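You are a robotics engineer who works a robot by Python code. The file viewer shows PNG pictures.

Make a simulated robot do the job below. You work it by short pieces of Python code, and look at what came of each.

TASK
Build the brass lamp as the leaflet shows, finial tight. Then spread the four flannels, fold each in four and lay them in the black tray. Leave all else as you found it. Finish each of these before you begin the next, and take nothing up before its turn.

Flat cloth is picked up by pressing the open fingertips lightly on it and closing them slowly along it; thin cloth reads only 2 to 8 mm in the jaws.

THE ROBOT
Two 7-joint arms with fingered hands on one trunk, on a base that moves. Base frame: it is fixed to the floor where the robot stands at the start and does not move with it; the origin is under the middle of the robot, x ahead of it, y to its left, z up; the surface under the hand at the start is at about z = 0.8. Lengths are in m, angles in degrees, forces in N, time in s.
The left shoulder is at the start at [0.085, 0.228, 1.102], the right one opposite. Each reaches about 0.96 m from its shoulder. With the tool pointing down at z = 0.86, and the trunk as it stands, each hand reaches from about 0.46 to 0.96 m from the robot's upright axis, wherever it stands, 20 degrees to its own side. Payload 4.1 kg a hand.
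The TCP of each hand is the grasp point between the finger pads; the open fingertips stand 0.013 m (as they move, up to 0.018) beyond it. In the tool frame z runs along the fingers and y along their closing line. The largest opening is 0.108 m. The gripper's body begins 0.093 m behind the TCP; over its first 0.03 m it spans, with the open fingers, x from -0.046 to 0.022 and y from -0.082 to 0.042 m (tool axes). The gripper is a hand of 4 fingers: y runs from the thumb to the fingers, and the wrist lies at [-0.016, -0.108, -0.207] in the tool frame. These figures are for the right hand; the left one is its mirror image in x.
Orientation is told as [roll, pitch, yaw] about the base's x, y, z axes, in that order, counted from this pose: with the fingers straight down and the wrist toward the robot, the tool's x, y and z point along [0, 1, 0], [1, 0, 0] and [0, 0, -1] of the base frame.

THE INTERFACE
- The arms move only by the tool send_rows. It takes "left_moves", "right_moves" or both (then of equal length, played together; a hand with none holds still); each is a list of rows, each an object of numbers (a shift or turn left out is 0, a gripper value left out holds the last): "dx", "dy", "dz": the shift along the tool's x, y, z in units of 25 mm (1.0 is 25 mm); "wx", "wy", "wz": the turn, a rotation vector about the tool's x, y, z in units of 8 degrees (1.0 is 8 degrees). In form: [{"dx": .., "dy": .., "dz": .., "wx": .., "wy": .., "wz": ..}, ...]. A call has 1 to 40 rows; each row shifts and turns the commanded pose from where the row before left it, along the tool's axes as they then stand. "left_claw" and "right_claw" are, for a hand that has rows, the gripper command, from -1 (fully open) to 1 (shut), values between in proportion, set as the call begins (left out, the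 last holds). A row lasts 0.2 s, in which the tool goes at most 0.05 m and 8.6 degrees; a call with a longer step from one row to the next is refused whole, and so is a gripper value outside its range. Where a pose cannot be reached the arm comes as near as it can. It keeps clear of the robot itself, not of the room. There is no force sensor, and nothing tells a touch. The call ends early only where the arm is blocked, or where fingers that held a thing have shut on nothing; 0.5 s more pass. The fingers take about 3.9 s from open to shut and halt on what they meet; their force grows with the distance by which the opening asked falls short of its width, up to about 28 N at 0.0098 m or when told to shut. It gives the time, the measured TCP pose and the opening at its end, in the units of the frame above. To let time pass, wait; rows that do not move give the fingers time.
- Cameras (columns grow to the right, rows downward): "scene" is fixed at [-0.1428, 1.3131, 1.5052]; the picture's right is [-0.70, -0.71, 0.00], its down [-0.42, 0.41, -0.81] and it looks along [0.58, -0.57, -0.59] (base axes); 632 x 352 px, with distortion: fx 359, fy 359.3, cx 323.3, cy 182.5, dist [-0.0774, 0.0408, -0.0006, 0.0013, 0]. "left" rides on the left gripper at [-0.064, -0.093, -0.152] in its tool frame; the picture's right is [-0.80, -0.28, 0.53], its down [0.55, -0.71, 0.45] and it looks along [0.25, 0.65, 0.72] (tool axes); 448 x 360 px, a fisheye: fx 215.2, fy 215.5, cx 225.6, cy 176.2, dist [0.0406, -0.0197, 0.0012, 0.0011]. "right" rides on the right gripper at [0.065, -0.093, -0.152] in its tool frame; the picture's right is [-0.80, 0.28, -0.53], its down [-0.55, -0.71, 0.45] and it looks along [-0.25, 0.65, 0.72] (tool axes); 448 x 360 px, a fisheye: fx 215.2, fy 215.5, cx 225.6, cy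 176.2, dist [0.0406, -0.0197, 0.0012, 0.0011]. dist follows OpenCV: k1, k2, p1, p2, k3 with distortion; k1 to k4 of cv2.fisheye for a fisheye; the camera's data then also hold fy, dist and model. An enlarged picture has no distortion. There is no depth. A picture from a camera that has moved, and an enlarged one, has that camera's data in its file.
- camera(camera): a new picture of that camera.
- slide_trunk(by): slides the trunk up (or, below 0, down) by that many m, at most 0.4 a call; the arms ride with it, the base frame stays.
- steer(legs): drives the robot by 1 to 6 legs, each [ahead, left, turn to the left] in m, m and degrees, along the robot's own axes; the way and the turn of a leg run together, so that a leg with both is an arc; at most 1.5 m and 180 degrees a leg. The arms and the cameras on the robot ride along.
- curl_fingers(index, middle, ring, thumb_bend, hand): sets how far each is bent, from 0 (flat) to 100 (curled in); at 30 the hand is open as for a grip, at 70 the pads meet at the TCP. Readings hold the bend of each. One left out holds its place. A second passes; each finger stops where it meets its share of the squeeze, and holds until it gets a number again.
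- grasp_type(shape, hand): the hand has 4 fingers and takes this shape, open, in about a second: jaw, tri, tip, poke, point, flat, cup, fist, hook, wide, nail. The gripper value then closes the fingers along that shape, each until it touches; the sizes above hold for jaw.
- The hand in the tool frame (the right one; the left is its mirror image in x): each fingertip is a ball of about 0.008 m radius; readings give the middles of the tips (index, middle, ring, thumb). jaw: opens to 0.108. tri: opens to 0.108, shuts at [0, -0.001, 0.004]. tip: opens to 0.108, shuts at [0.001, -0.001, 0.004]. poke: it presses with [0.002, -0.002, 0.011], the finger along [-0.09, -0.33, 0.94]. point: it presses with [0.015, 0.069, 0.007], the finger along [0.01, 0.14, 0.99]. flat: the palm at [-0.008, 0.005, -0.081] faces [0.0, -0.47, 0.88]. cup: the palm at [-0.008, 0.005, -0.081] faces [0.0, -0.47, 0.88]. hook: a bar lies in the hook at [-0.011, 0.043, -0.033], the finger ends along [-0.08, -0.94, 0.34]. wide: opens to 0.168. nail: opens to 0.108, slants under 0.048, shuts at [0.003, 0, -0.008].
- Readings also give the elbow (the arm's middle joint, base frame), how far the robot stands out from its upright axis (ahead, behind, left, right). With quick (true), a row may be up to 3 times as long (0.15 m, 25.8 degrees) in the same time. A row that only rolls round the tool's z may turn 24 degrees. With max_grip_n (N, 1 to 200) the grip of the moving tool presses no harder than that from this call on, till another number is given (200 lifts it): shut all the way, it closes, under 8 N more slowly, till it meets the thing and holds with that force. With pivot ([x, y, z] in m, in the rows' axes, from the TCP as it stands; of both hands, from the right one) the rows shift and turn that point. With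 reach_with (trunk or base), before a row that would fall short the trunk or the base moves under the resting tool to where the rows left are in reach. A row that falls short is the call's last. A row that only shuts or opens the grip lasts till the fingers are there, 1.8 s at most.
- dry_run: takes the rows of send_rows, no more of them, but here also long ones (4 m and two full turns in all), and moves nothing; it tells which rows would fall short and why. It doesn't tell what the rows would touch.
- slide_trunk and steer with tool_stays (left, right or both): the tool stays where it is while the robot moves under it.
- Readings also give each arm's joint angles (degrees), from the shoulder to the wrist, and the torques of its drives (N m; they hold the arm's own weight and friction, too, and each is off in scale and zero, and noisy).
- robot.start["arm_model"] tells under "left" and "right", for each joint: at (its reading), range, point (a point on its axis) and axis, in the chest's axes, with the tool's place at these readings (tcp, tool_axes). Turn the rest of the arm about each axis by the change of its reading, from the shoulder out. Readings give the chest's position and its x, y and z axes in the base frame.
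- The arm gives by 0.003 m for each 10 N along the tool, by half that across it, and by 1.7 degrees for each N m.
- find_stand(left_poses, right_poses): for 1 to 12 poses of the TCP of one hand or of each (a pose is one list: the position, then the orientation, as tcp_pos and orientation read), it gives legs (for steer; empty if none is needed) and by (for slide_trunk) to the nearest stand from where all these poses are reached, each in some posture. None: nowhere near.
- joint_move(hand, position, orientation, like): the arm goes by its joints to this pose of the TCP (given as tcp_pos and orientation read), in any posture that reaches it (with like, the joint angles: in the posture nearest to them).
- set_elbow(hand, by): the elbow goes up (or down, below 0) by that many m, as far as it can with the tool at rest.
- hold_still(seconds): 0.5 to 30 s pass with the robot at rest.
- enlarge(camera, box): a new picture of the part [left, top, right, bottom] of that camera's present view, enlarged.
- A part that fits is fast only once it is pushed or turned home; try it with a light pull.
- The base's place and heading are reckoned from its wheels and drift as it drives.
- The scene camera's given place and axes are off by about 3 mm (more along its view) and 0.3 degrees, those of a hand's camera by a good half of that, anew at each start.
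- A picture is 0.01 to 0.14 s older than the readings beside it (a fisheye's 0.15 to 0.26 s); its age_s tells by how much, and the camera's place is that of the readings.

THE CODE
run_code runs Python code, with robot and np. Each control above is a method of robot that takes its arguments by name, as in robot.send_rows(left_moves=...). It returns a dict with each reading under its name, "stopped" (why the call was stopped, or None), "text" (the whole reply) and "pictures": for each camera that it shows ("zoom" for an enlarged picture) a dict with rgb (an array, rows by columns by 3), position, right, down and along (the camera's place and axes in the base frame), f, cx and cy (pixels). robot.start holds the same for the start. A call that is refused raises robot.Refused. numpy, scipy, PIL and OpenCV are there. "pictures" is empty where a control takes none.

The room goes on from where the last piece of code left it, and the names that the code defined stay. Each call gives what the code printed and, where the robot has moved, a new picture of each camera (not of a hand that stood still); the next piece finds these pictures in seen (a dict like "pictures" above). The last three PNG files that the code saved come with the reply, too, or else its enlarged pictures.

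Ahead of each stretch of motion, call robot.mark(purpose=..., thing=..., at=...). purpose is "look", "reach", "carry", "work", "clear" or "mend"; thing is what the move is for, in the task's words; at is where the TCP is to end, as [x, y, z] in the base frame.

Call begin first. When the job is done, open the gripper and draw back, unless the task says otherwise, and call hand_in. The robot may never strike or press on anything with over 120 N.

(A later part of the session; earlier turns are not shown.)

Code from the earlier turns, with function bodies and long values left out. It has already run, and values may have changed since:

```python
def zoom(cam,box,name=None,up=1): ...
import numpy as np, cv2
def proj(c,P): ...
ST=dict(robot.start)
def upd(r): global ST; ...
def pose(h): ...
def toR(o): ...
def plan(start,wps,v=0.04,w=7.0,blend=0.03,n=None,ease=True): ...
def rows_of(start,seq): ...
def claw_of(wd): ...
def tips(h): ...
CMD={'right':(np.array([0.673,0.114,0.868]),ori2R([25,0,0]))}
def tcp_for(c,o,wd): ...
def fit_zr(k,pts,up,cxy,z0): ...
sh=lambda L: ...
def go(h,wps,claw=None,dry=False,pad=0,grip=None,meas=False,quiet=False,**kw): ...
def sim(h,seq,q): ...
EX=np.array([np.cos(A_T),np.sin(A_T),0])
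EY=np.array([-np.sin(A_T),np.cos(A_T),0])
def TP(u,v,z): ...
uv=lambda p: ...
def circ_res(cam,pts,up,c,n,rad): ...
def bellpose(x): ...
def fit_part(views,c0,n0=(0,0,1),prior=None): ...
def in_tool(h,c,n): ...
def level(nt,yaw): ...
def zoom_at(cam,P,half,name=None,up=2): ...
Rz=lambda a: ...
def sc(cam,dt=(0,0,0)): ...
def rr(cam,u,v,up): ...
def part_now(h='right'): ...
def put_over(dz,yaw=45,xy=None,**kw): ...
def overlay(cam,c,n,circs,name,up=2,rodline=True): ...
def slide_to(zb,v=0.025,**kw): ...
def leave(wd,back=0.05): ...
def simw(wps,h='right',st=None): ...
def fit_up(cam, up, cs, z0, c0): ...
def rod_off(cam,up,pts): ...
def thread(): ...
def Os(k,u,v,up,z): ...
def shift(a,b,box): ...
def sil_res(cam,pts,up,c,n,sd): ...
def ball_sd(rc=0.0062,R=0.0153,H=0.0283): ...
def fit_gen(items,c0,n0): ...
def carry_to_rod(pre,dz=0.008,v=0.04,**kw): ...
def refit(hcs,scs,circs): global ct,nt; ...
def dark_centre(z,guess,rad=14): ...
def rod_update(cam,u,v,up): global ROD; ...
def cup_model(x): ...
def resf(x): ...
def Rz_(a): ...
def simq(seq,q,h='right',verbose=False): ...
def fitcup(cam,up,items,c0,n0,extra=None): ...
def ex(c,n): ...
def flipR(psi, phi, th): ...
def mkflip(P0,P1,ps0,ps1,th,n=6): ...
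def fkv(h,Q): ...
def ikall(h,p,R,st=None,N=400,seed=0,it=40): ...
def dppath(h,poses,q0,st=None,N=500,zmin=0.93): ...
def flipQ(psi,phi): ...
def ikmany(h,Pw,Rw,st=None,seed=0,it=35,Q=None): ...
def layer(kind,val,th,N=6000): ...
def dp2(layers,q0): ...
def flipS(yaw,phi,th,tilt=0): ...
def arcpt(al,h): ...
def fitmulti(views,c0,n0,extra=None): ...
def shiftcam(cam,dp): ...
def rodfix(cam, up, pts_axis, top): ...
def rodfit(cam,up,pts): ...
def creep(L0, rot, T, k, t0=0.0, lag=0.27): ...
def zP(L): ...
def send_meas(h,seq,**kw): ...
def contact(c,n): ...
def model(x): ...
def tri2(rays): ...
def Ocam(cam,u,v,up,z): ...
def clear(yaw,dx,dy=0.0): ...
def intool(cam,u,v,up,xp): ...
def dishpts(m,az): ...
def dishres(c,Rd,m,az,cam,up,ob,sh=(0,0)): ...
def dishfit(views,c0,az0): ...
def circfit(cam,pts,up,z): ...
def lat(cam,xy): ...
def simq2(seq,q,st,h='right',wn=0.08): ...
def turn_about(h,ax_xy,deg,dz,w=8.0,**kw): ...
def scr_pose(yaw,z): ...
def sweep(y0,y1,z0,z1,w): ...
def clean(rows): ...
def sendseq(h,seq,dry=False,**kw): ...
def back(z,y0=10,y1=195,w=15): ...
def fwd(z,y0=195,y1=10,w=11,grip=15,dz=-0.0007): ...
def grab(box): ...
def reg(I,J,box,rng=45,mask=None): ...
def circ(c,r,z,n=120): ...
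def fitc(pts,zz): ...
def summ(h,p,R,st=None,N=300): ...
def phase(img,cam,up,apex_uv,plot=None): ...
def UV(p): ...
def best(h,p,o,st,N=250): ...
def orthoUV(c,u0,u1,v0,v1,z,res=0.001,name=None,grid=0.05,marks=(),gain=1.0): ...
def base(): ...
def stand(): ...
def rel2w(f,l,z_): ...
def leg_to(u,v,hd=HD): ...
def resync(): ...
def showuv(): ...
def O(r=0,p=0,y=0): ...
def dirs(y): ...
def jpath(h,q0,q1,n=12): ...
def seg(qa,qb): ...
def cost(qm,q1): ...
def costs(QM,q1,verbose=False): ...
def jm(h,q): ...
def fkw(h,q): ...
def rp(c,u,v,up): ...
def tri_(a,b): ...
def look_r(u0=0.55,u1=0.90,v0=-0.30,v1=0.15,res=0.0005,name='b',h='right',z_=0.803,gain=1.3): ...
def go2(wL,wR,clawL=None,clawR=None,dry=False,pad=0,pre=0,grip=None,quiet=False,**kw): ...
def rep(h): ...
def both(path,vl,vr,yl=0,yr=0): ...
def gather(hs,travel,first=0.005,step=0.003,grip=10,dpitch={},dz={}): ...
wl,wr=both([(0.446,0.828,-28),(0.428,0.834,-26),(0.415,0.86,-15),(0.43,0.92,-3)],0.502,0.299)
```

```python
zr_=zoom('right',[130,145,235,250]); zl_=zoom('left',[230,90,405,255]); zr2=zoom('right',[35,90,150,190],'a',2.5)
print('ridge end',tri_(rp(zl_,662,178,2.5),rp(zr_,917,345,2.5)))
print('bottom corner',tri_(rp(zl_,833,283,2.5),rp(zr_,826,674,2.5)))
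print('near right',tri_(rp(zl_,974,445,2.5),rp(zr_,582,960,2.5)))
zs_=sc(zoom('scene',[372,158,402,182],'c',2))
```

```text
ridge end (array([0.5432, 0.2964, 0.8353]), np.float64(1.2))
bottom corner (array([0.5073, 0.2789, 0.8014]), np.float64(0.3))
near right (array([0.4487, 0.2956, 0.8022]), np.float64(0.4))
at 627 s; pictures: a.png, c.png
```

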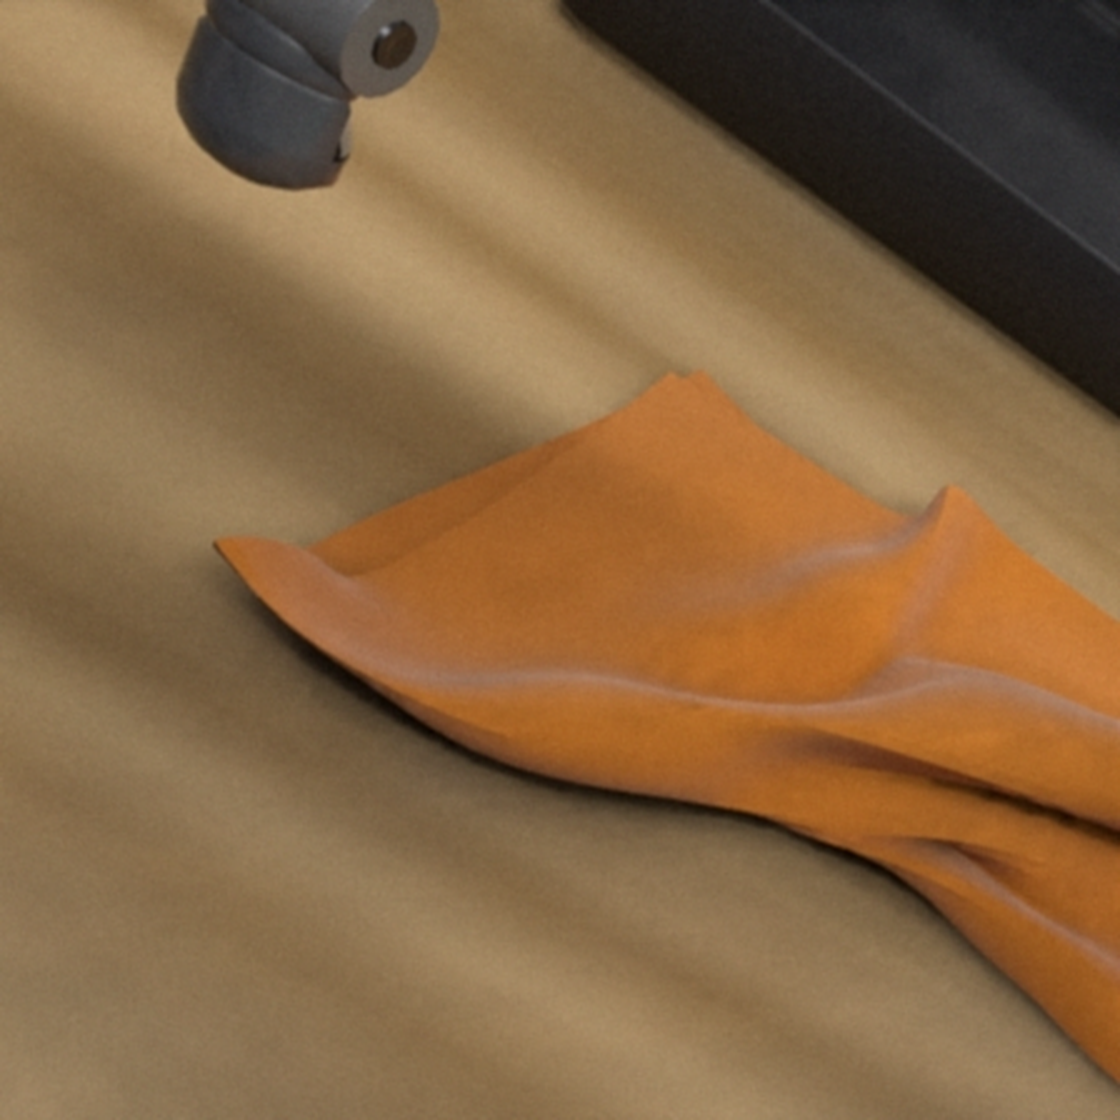

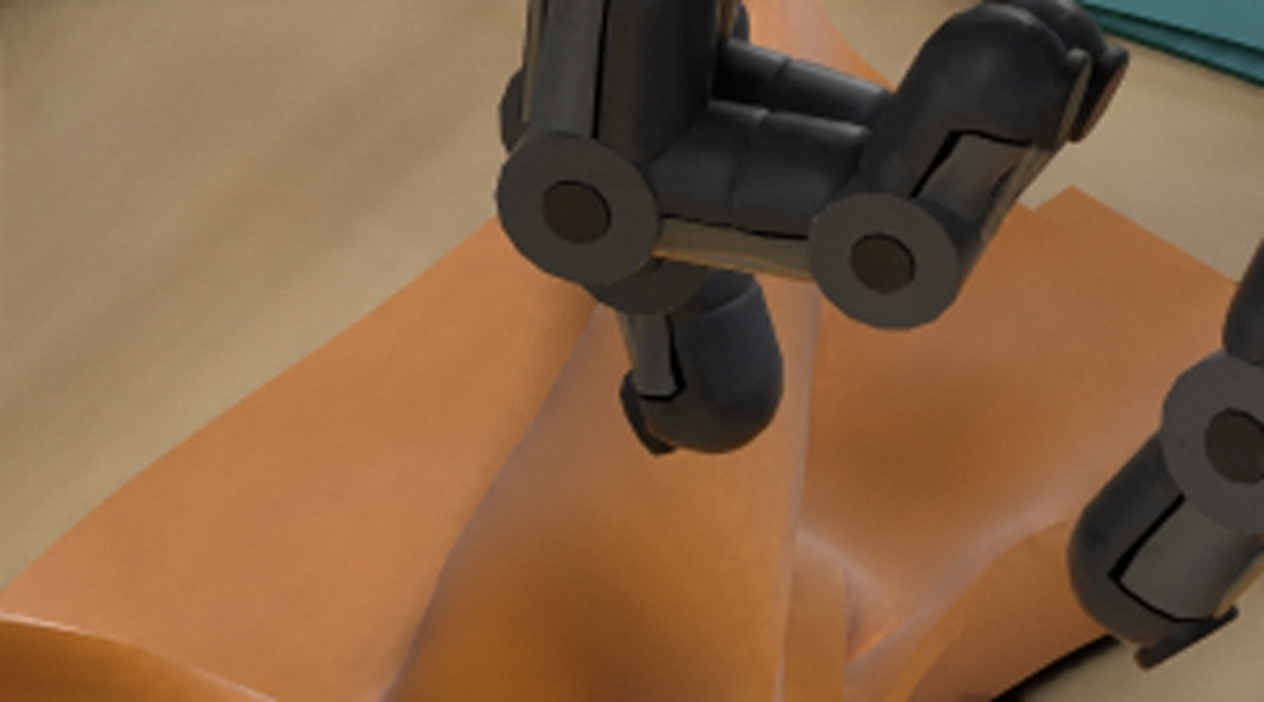

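```python
def pair(un,uf,v,z_,near='right',tilt=15,yaw=0,vf=None,pitch=0):
    vf=v if vf is None else vf
    if near=='right': return (TP(uf,vf,z_),O(-tilt,pitch,-90+yaw)),(TP(un,v,z_),O(-tilt,-pitch,90+yaw))
    return (TP(un,v,z_),O(tilt,pitch,-90+yaw)),(TP(uf,vf,z_),O(tilt,-pitch,90+yaw))
st=stand()
for near in ('right','left'):
    L1,R1=pair(0.468,0.543,0.119,0.86,near); L2,R2=pair(0.468,0.543,0.119,0.813,near); L3,R3=pair(0.468,0.543,0.19,0.95,near); L4,R4=pair(0.468,0.543,0.06,0.82,near)
    Lm=(L1[0]+0.09*EY+[0,0,0.05],L1[1]); Rm_=(R1[0]-0.05*EY+[0,0,0.05],R1[1])
    wl=[Lm,L1,L2,L3,L4]; wr=[Rm_,R1,R2,R3,R4]
    print(near); go2(wl,wr,dry=True,v=0.04,w=8,blend=0.01)
    for h,w_ in (('left',wl),('right',wr)):
        out=simq2(plan(CMD[h],w_,v=0.04),np.array(ST[h+'_joint angles'],float),st,h=h); print('  ',h,'min margin',round(min(o[2] for o in out)),'err',round(max(o[1] for o in out),4),out[-1][0].round(),'el z min',round(min(o[3][2] for o in out),2))
```

```text
right
25 rows: every row is in reach
   left min margin 3 err 0.0 [ 71.   0. -61.  45.  97. -65. -40.] el z min 1.09
   right min margin 10 err 0.0 [ 62.  68. -93. 120.  68. -22. -24.] el z min 1.15
left
25 rows: every row is in reach
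   left min margin 2 err 0.0 [ 65.  17. -85.  96.  45. -45.   8.] el z min 1.07
   right min margin 15 err 0.0 [ 55.  45. -56.  77. 108. -74. -53.] el z min 1.09
at 627 s; pictures: scene
```

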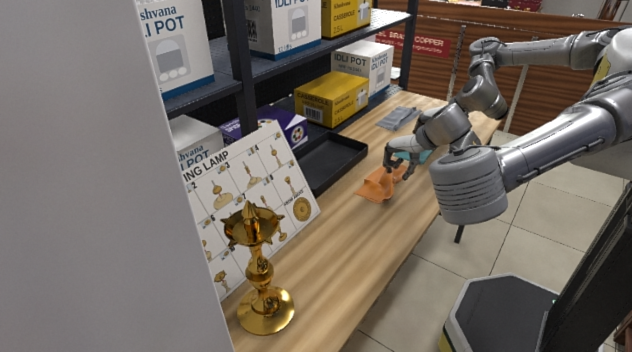

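```python
L1,R1=pair(0.468,0.543,0.119,0.865,'left')
robot.mark(purpose="reach",thing="teal flannel",at=[float(x) for x in R1[0]])
wl=[(TP(0.46,0.36,0.95),O(8,0,-70))]; wr=[(TP(0.52,0.17,0.91),O(8,0,60)),R1]
if go2(wl,wr,dry=True,v=0.04,w=8,blend=0.04): go2(wl,wr,clawL=claw_of(0.036),clawR=claw_of(0.036),v=0.04,w=8,blend=0.04)
def zat(h,p,half,name,up=2):
    c=robot.camera(camera=h)['pictures'][h]; c2=sc(c) if h=='scene' else c; q=proj(c2,[p])[0]; W,H_=(632,352) if h=='scene' else (448,360)
    return zoom(h,[int(max(0,q[0]-half)),int(max(0,q[1]-half*(0.56 if h=='scene' else 1))),int(min(W,q[0]+half)),int(min(H_,q[1]+half*(0.56 if h=='scene' else 1)))],name,up)
zr_=zat('right',TP(0.51,0.31,0.815),60,'b',2.5); zat('scene',TP(0.51,0.4,0.81),50,'c')
look_r(0.40,0.62,-0.04,0.28,name='a',h='left',z_=0.804)
```

```text
13 rows: every row is in reach
t 629.8 left [0.4601 0.3595 0.9497] [  8.   -0.1 -70.1] err [ 0.1 -0.5 -0.3] w 0.036 tq [17.41, 8.39, 9.82, 1.28] el [0.28 0.76 1.25]
     tip y [0.026, -0.0043, -0.0081, -0.0263] z [0.9455 1.0019 1.0126 0.9471]
t 629.8 right [0.543  0.1185 0.8654] [14.9  0.  89.9] err [-0.  -0.5  0.4] w 0.0348 tq [23.06, 6.8, 9.94, -1.23] el [ 0.35 -0.17  1.19]
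     tip y [0.0268, -0.0033, -0.008, -0.0263] z [0.8601 0.9124 0.9168 0.8617]
at 630 s; pictures: scene, right, left, b.png, c.png, a.png
```

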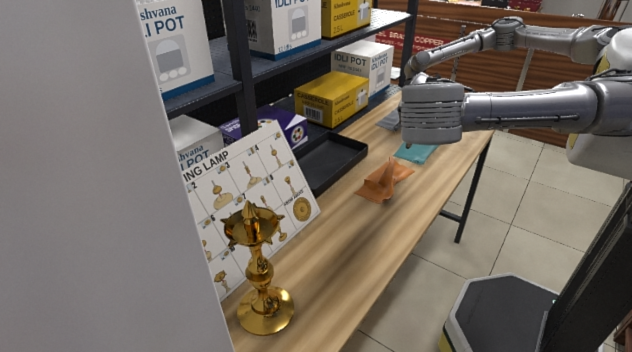

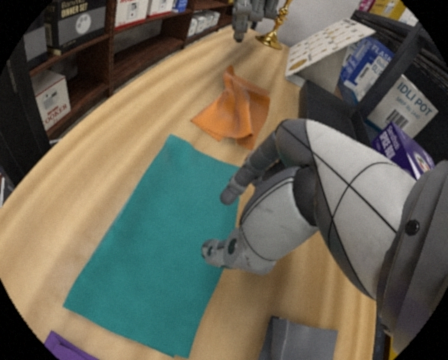

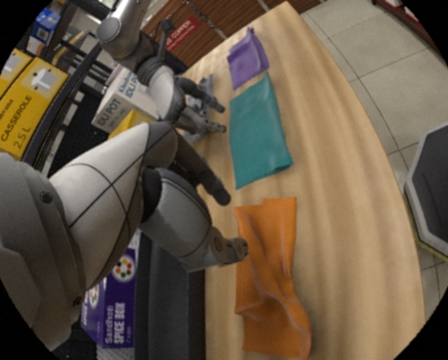

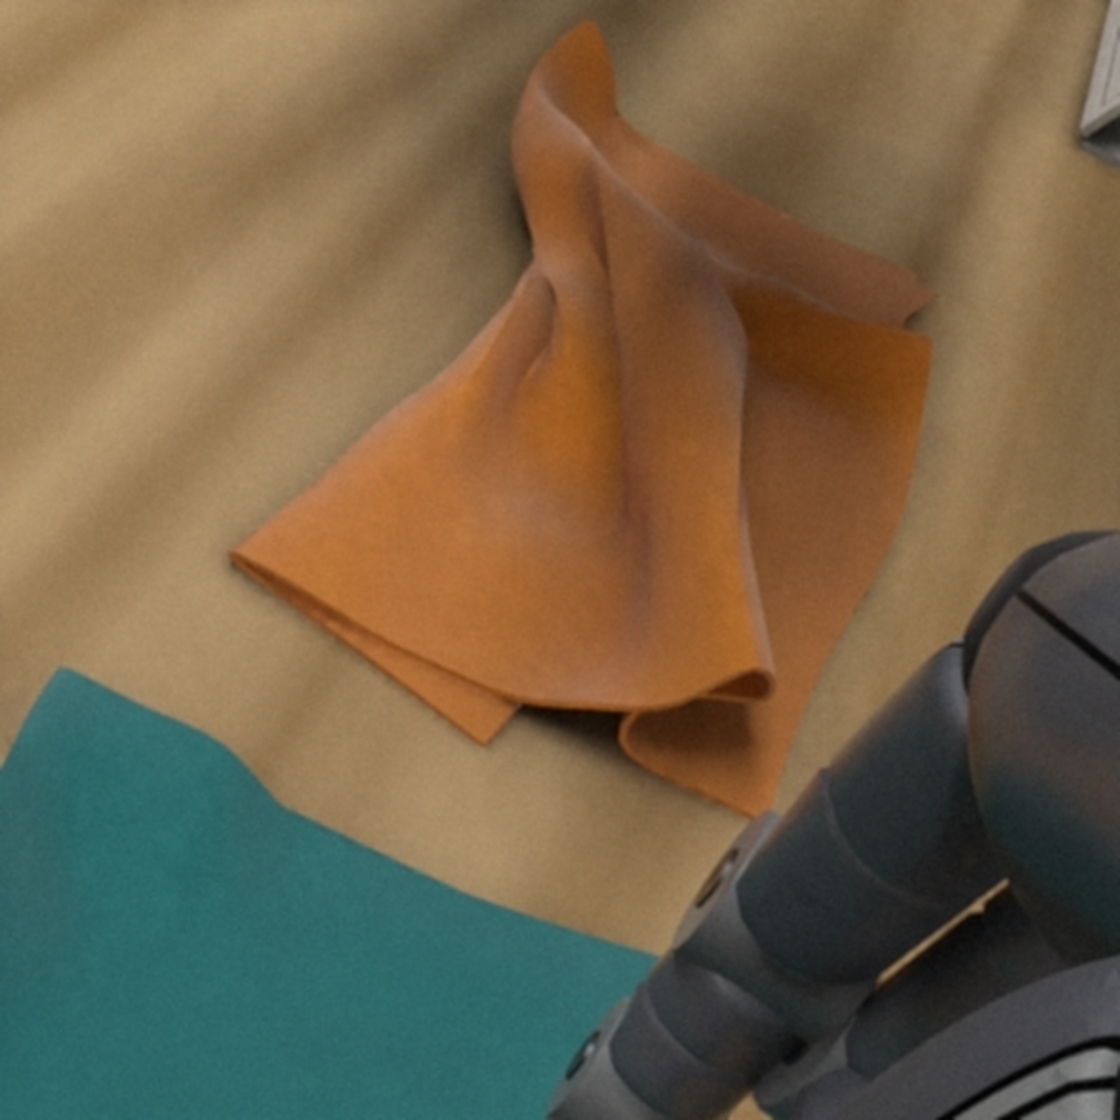

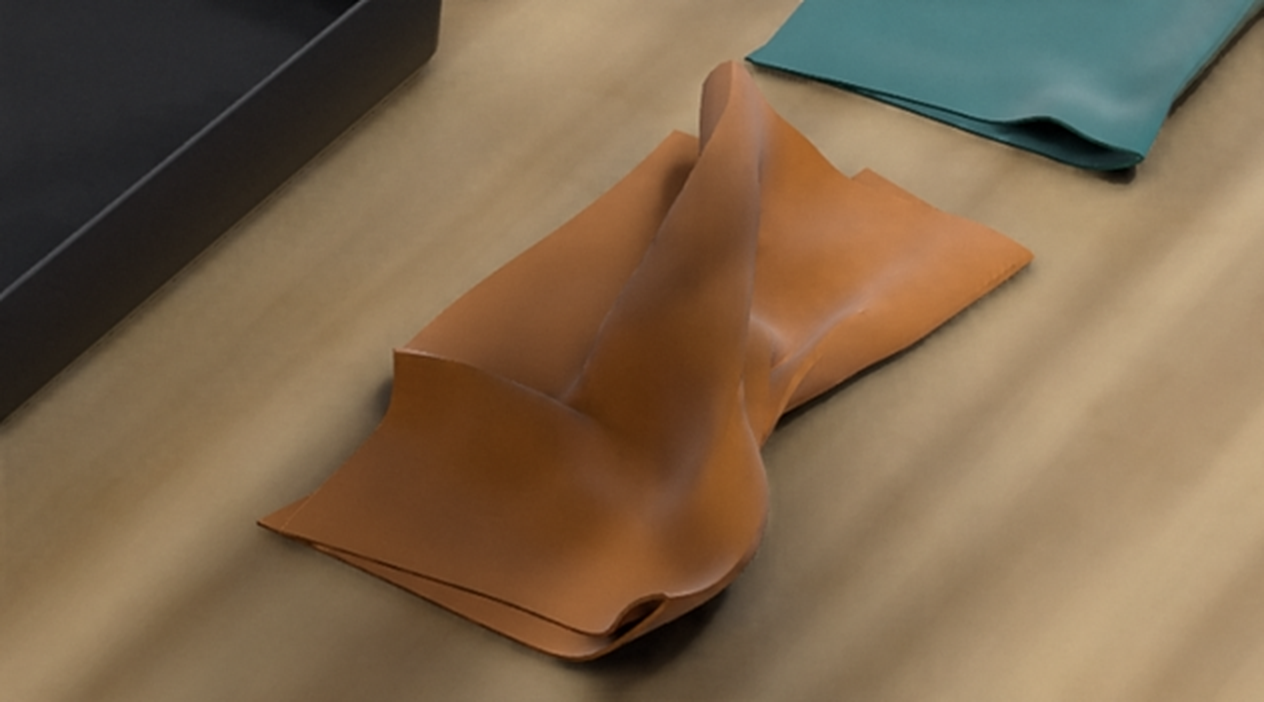

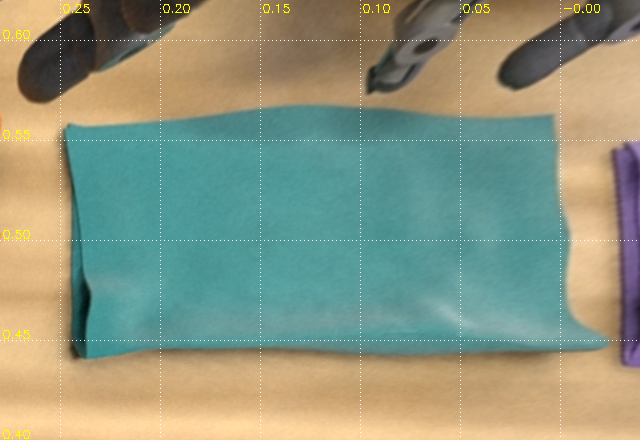

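```python
showuv()
import inspect
p=robot.camera(camera='scene')['pictures']['scene']
from PIL import Image
Image.fromarray(p['rgb']).resize((1264,704),Image.LANCZOS).save('s.png')
p=robot.camera(camera='right')['pictures']['right']
Image.fromarray(p['rgb']).resize((896,720),Image.LANCZOS).save('r.png')
p=robot.camera(camera='left')['pictures']['left']
Image.fromarray(p['rgb']).resize((896,720),Image.LANCZOS).save('l.png')
```

```text
t 629.8 base [-0.0812  0.2502] 10.9 chest z 1.217
  left [0.4601 0.3595 0.9497] [  8.   -0.1 -70.1] w 0.036 q [ 76  66 -90 132  54 -38  24] el [0.28 0.76 1.25]
  right [0.543  0.1185 0.8654] [14.9  0.  89.9] w 0.0348 q [ 74  48 -81  82 126 -59 -52] el [ 0.35 -0.17  1.19]
at 630 s; pictures: s.png, r.png, l.png
```

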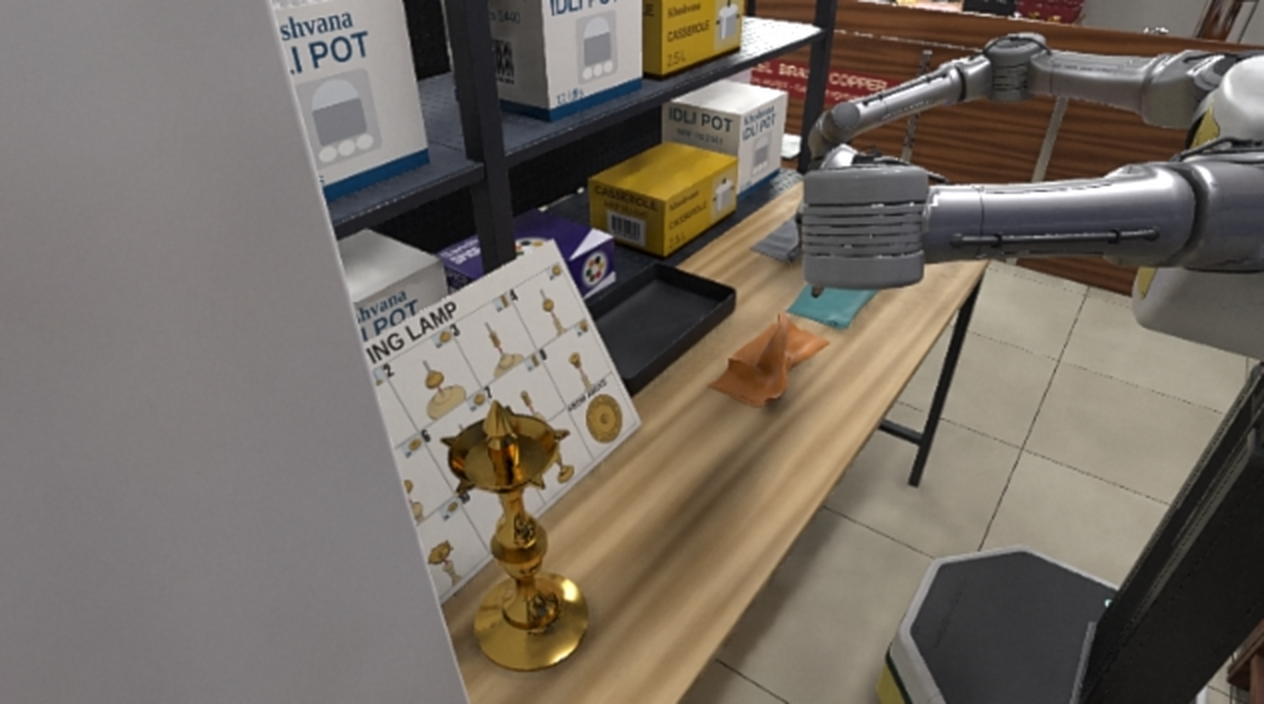

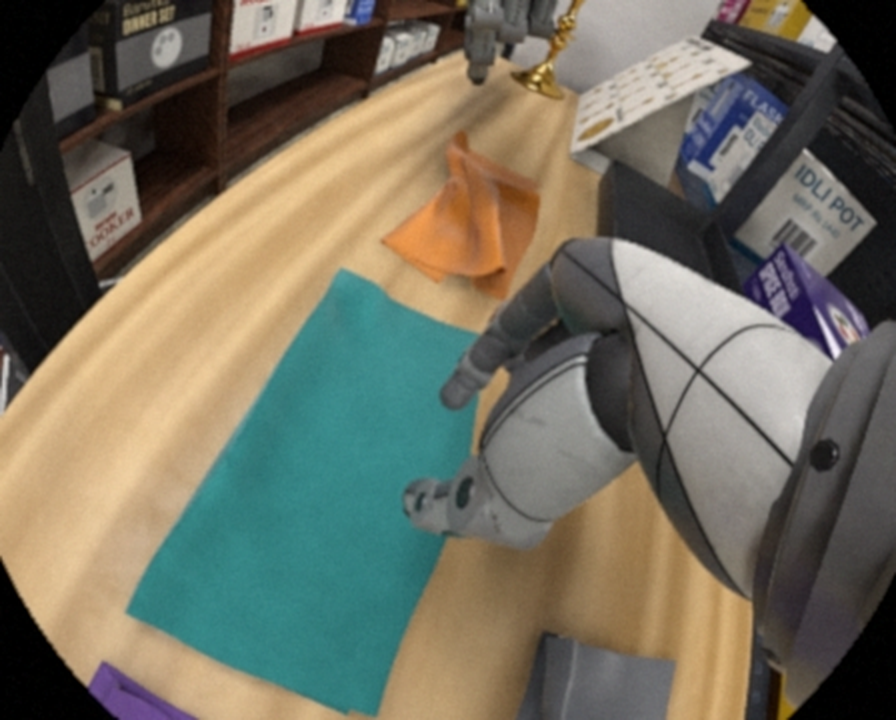

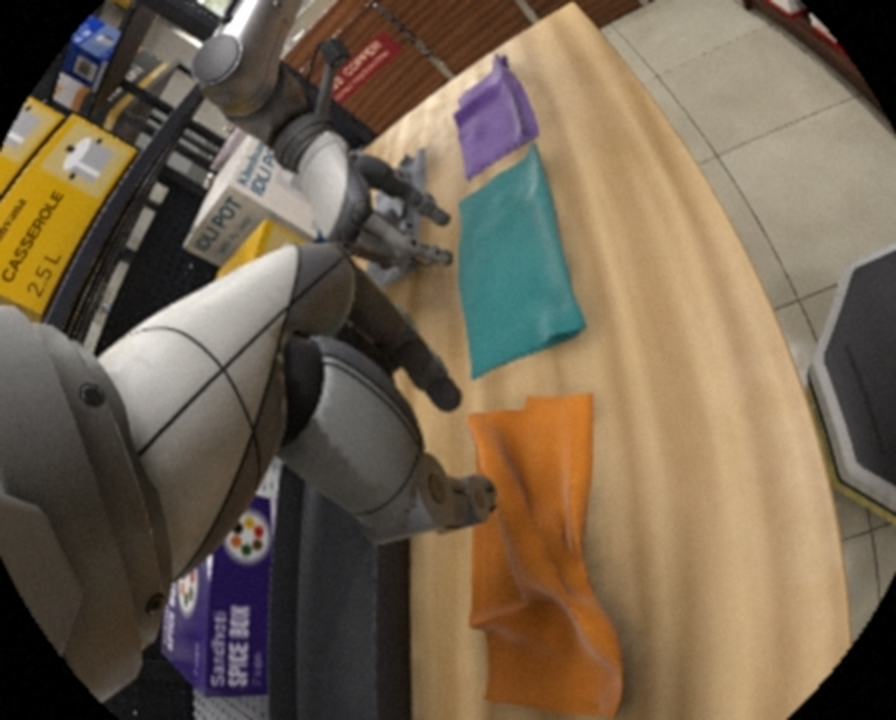

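```python
L1,R1=pair(0.468,0.543,0.119,0.865,'left')
print(UV(L1[0]),UV(CMD['left'][0]),UV(CMD['right'][0]))
if go2([L1],None,dry=True):
    robot.mark(purpose='reach',thing='teal flannel',at=list(map(float,L1[0])))
    go2([L1],None)
    for h in ('left','right'): print(h,[np.round(UV(t),4) for t in tips(h)])
    look_r(0.40,0.62,-0.04,0.28,name='a',h='left'); look_r(0.40,0.62,-0.04,0.28,name='b',h='right')
```

```text
[0.468 0.119 0.865] [0.46 0.36 0.95] [0.543 0.119 0.865]
8 rows: every row is in reach
t 632.6 left [0.4688 0.1188 0.8642] [ 15.    0.4 -89.8] err [ 0.8 -0.2 -0.8] w 0.036 tq [21.99, 6.35, 10.87, 2.73] el [0.38 0.55 1.16]
     tip y [0.026, -0.0043, -0.0081, -0.0263] z [0.8599 0.9162 0.929  0.862 ]
left [array([0.47  , 0.0928, 0.8599]), array([0.4637, 0.1227, 0.9162]), array([0.4793, 0.1265, 0.929 ]), array([0.4708, 0.1451, 0.862 ])]
right [array([0.5415, 0.144 , 0.859 ]), array([0.565 , 0.1138, 0.9113]), array([0.5837, 0.109 , 0.9157]), array([0.5444, 0.0909, 0.8605])]
at 633 s; pictures: scene, left, a.png, b.png
```

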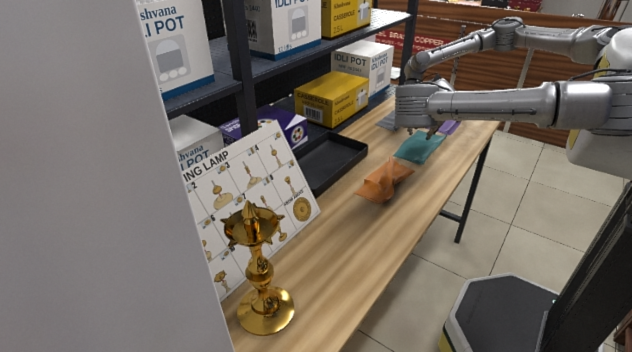

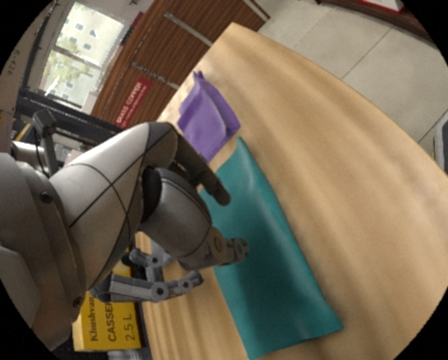

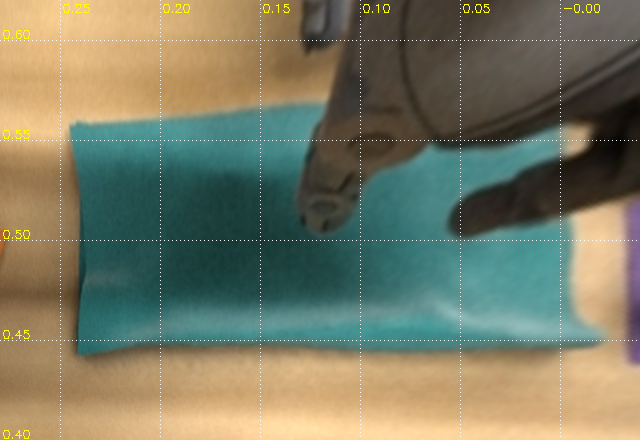

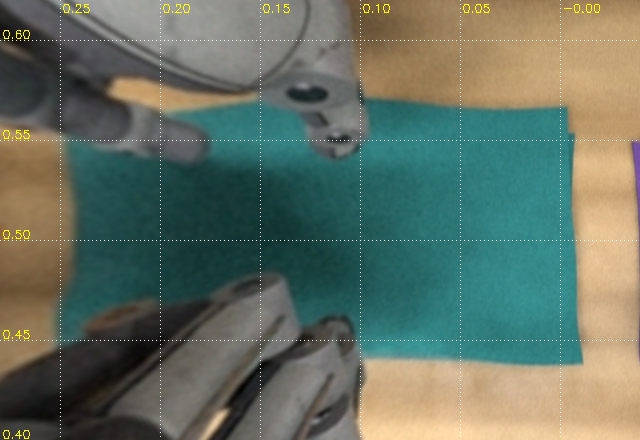

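```python
def pr(un,uf,vn,vf,z,pl=0,pr_=0,tilt=15):
    return (TP(un,vn,z),O(tilt,pl,-90)),(TP(uf,vf,z),O(tilt,pr_,90))
def tipsuv():
    for h in ('left','right'):
        t=tips(h); print(h,'index',np.round(UV(t[0]),4),'thumb',np.round(UV(t[3]),4))
Lc,Rc=pr(0.466,0.544,0.120,0.121,0.812,-1.5,-1)
robot.mark(purpose='reach',thing='teal flannel',at=list(map(float,Lc[0])))
go2([(Lc[0]+[0,0,0.012],Lc[1]),Lc],[(Rc[0]+[0,0,0.012],Rc[1]),Rc],v=0.012)
tipsuv()
```

```text
t 634.3 left [0.4663 0.1195 0.8134] [ 15.   -1.4 -89.8] err [ 0.3 -0.5  1.4] w 0.0364 tq [19.53, 4.34, 8.39, 3.12] el [0.37 0.56 1.11]
     tip y [0.0253, -0.0043, -0.0081, -0.0263] z [0.8105 0.8652 0.8779 0.8104]
t 634.3 right [0.5437 0.1201 0.8149] [14.9 -0.8 89.9] err [-0.3 -0.9  2.9] w 0.0354 tq [20.39, 5.51, 6.47, -1.54] el [ 0.35 -0.16  1.16]
     tip y [0.0268, -0.0033, -0.008, -0.0263] z [0.81   0.8619 0.8662 0.8108]
left index [0.4672 0.0941 0.8105] thumb [0.4683 0.1457 0.8104]
right index [0.5419 0.1469 0.81  ] thumb [0.5448 0.0938 0.8108]
at 634 s; pictures: scene, right, left
```

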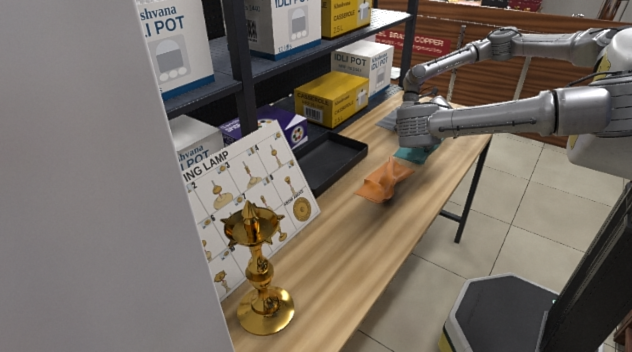

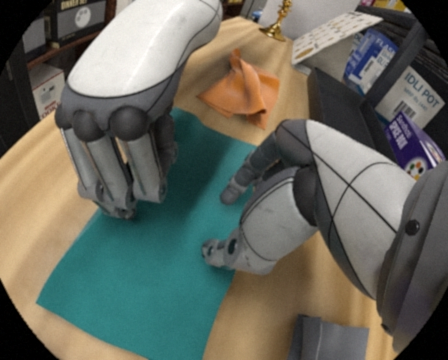

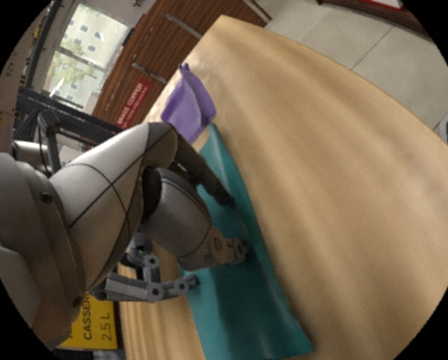

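```python
def gather2(hs,travel=0.015,first=0.004,step=0.003,grip=12,extra={},dz={}):
    rows={}; n=int(np.ceil((travel-first)/step))+1
    for h in hs:
        p,R=CMD[h]; d=-R[:,1].copy(); d[2]=0; d/=np.linalg.norm(d)
        e=np.array(extra.get(h,[0,0,0]),float); e=e[0]*np.r_[EX[:2],0]+e[1]*np.r_[EY[:2],0]+np.array([0,0,e[2]])
        seq=[(p+d*min(travel,first+step*i)+e*((i+1)/n)**2+[0,0,dz.get(h,0)],R) for i in range(n)]
        rows[h]=rows_of(CMD[h],seq); CMD[h]=seq[-1]
    a={h+'_moves':rows[h] for h in hs}; a.update({h+'_claw':1 for h in hs})
    r=upd(robot.send_rows(max_grip_n=grip,**a))
    for h in hs:
        if r['stopped']: CMD[h]=pose(h)
        rep(h)
robot.mark(purpose='work',thing='teal flannel',at=list(map(float,Lc[0])))
gather2(['left','right'],extra={'left':[0.003,0,0],'right':[-0.003,0,0]},dz={'left':-0.0015})
tipsuv()
zat('right',TP(0.505,0.12,0.81),90,'a',2); zat('left',TP(0.505,0.12,0.81),90,'b',2)
```

```text
t 635.8 left [0.4689 0.133  0.8142] [ 15.1  -1.7 -90. ] err [-0.1 -2.   3.7] w 0.0043 tq [16.8, 7.25, 5.22, 1.43] el [0.37 0.57 1.11]
     tip y [0.0106, -0.0043, -0.0081, -0.0123] z [0.809  0.866  0.8787 0.8111]
t 635.8 right [0.5415 0.1061 0.8151] [14.8 -1.3 90. ] err [0.5 0.1 3.1] w 0.0012 tq [19.84, 8.28, 6.14, -1.8] el [ 0.34 -0.17  1.16]
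     tip y [0.0105, -0.0033, -0.008, -0.0116] z [0.81   0.8621 0.8664 0.811 ]
left index [0.4691 0.1223 0.809 ] thumb [0.4696 0.1452 0.8111]
right index [0.5393 0.1167 0.81  ] thumb [0.5406 0.0946 0.811 ]
at 637 s; pictures: scene, right, left, a.png, b.png
```

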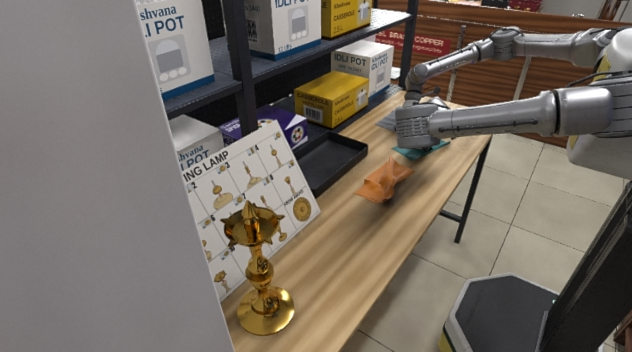

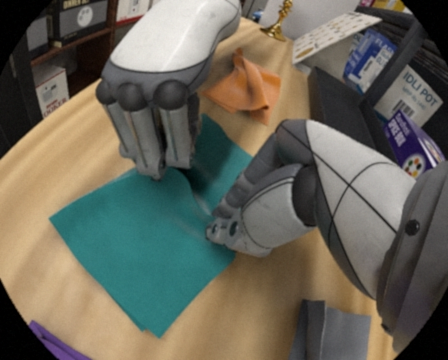

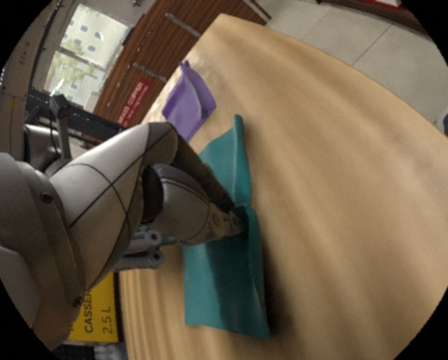

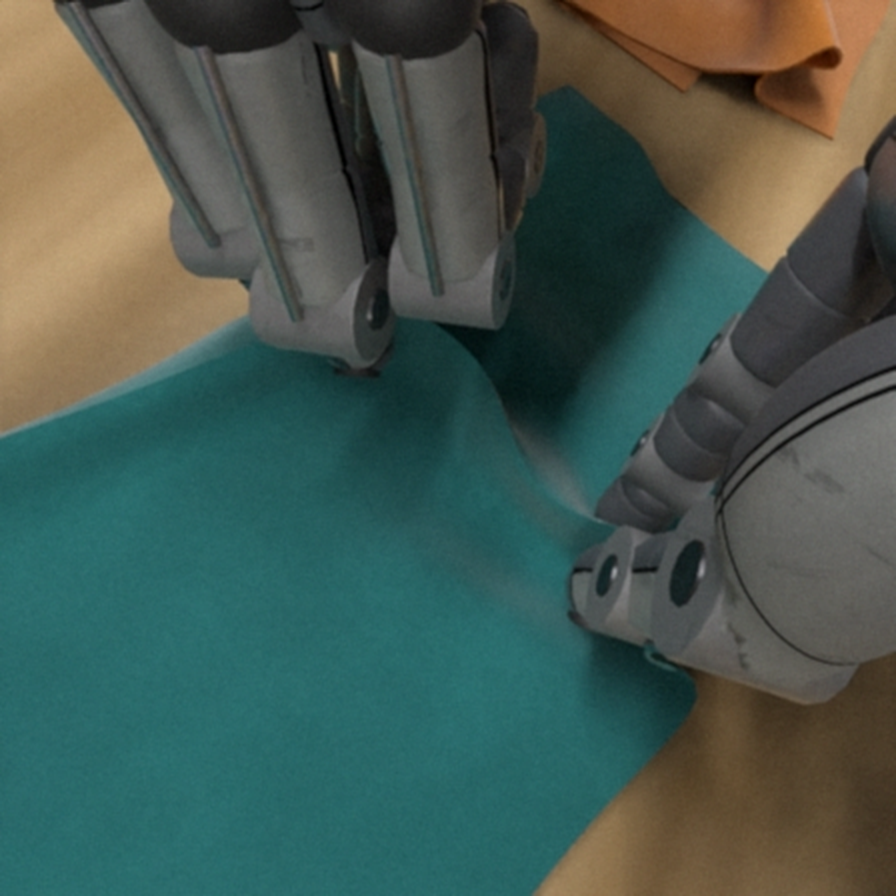

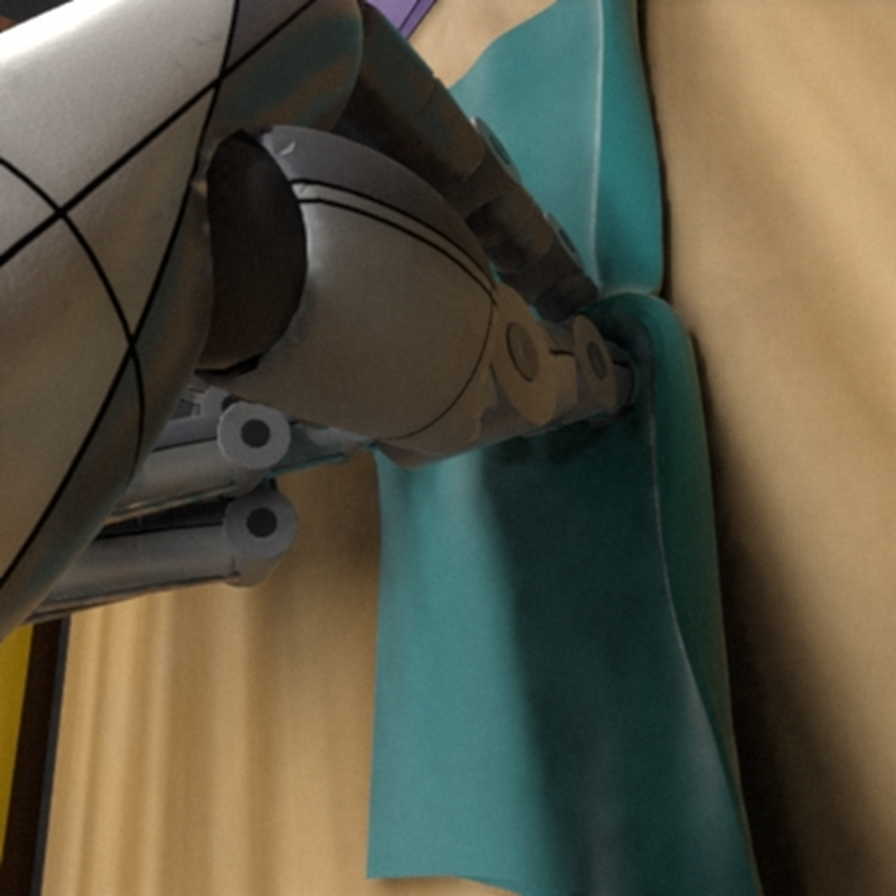

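```python
La,Ra=pr(0.469,0.540,0.130,0.112,0.835,-1.5,-1)
Lb,Rb=pr(0.469,0.540,0.128,0.128,0.865,-1.5,-1)
robot.mark(purpose='work',thing='teal flannel',at=list(map(float,Lb[0])))
go2([La,Lb],[Ra,Rb],v=0.010,pre=1)
zat('right',TP(0.505,0.12,0.83),110,'a',2); zat('left',TP(0.505,0.12,0.83),110,'b',2); zat('scene',TP(0.505,0.12,0.83),50,'c',1.5)
```

```text
t 639.9 left [0.4703 0.1277 0.8644] [ 14.9  -1.4 -89.8] err [ 1.3 -0.3 -0.6] w 0.0 tq [21.47, 5.78, 10.34, 2.42] el [0.38 0.57 1.15]
     tip y [0.0089, -0.0035, -0.0038, -0.0072] z [0.8595 0.9265 0.9391 0.8594]
t 639.9 right [0.5401 0.1279 0.8649] [14.9 -1.  90. ] err [ 0.1 -0.1 -0.1] w 0.0 tq [23.66, 6.66, 10.06, -1.24] el [ 0.35 -0.17  1.19]
     tip y [0.0056, -0.0029, -0.0038, -0.0101] z [0.8601 0.9233 0.9264 0.861 ]
at 640 s; pictures: scene, right, left, a.png, b.png, c.png
```

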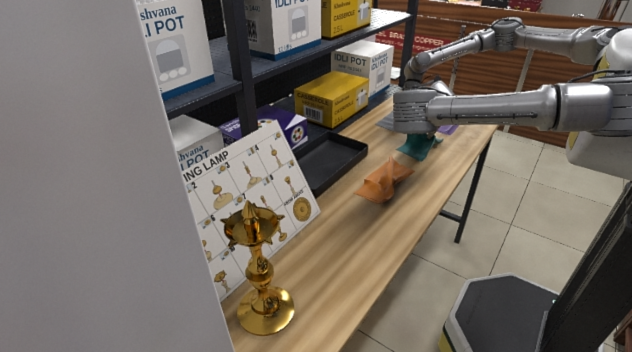

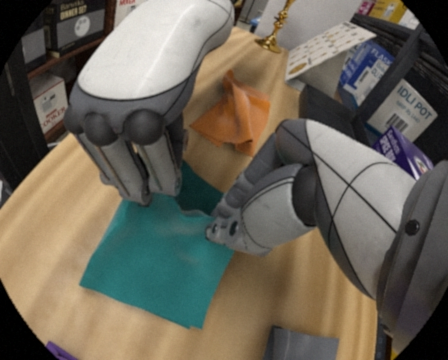

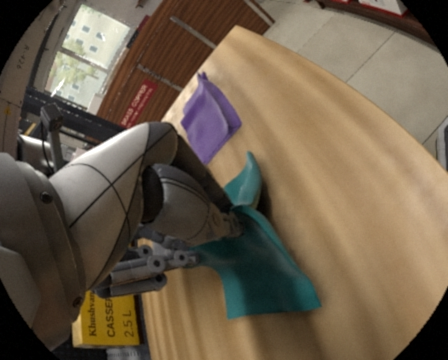

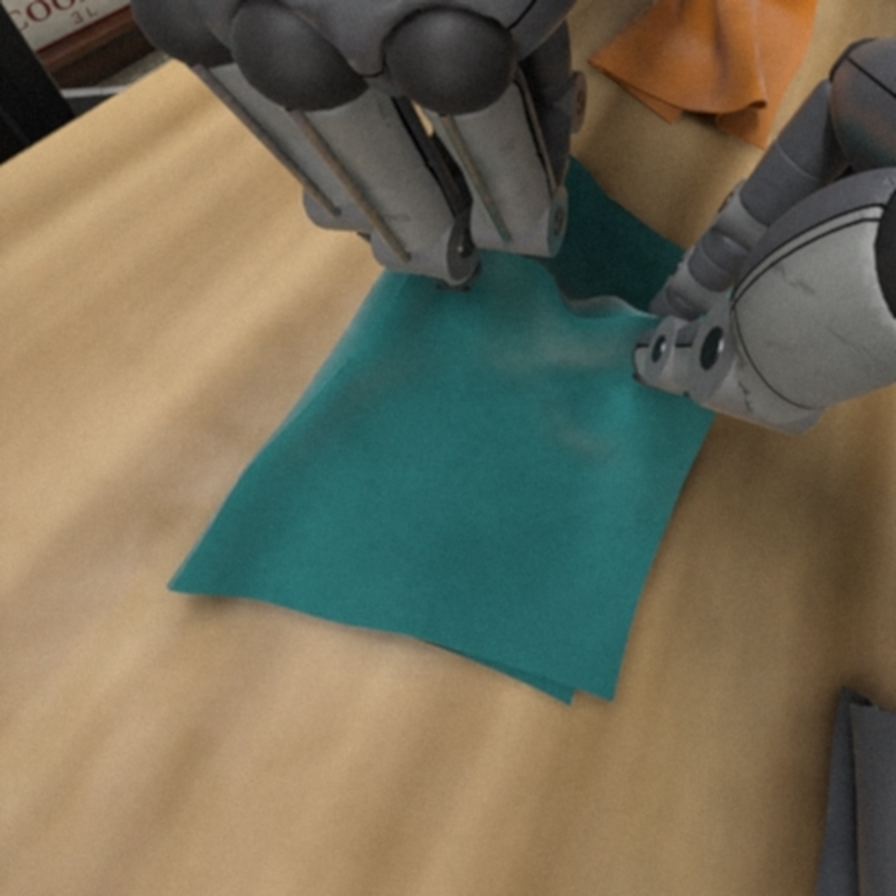

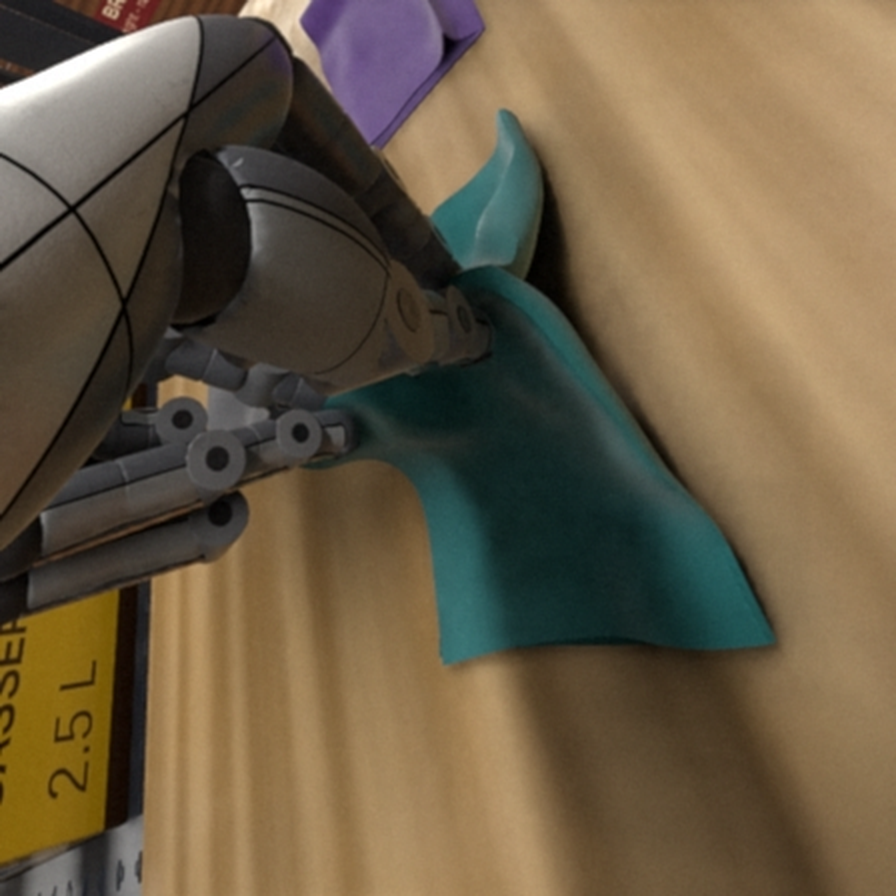

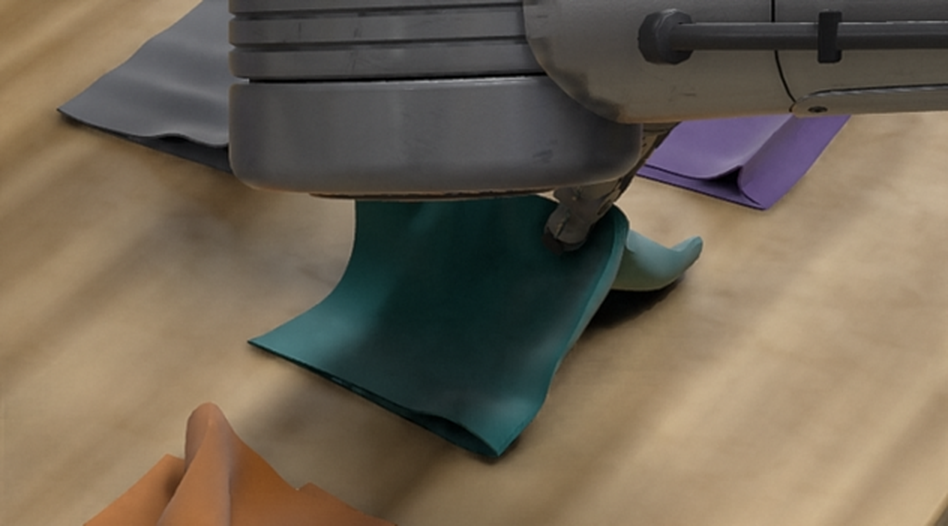

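```python
Lh,Rh=pr(0.468,0.541,0.135,0.135,0.96,0,0)
robot.mark(purpose='work',thing='teal flannel',at=list(map(float,Lh[0])))
go2([Lh],[Rh],v=0.014)
zat('right',TP(0.505,0.135,0.89),120,'a',2); zat('left',TP(0.505,0.135,0.89),120,'b',2); zat('scene',TP(0.505,0.135,0.89),50,'c',1.5)
```

```text
t 642.0 left [0.4687 0.1344 0.9594] [ 15.2  -0.1 -89.8] err [ 0.7 -0.6 -0.6] w 0.0 tq [22.18, 6.7, 10.29, 0.59] el [0.38 0.58 1.24]
     tip y [0.0089, -0.0035, -0.0038, -0.0072] z [0.9543 1.0216 1.0343 0.9546]
t 642.0 right [0.5409 0.135  0.9593] [14.9 -0.4 89.9] err [-0.1 -0.  -0.7] w 0.0 tq [23.02, 6.01, 10.36, -2.07] el [ 0.34 -0.18  1.25]
     tip y [0.0056, -0.0029, -0.0038, -0.0101] z [0.9545 1.0177 1.0209 0.9555]
at 643 s; pictures: scene, right, left, a.png, b.png, c.png
```

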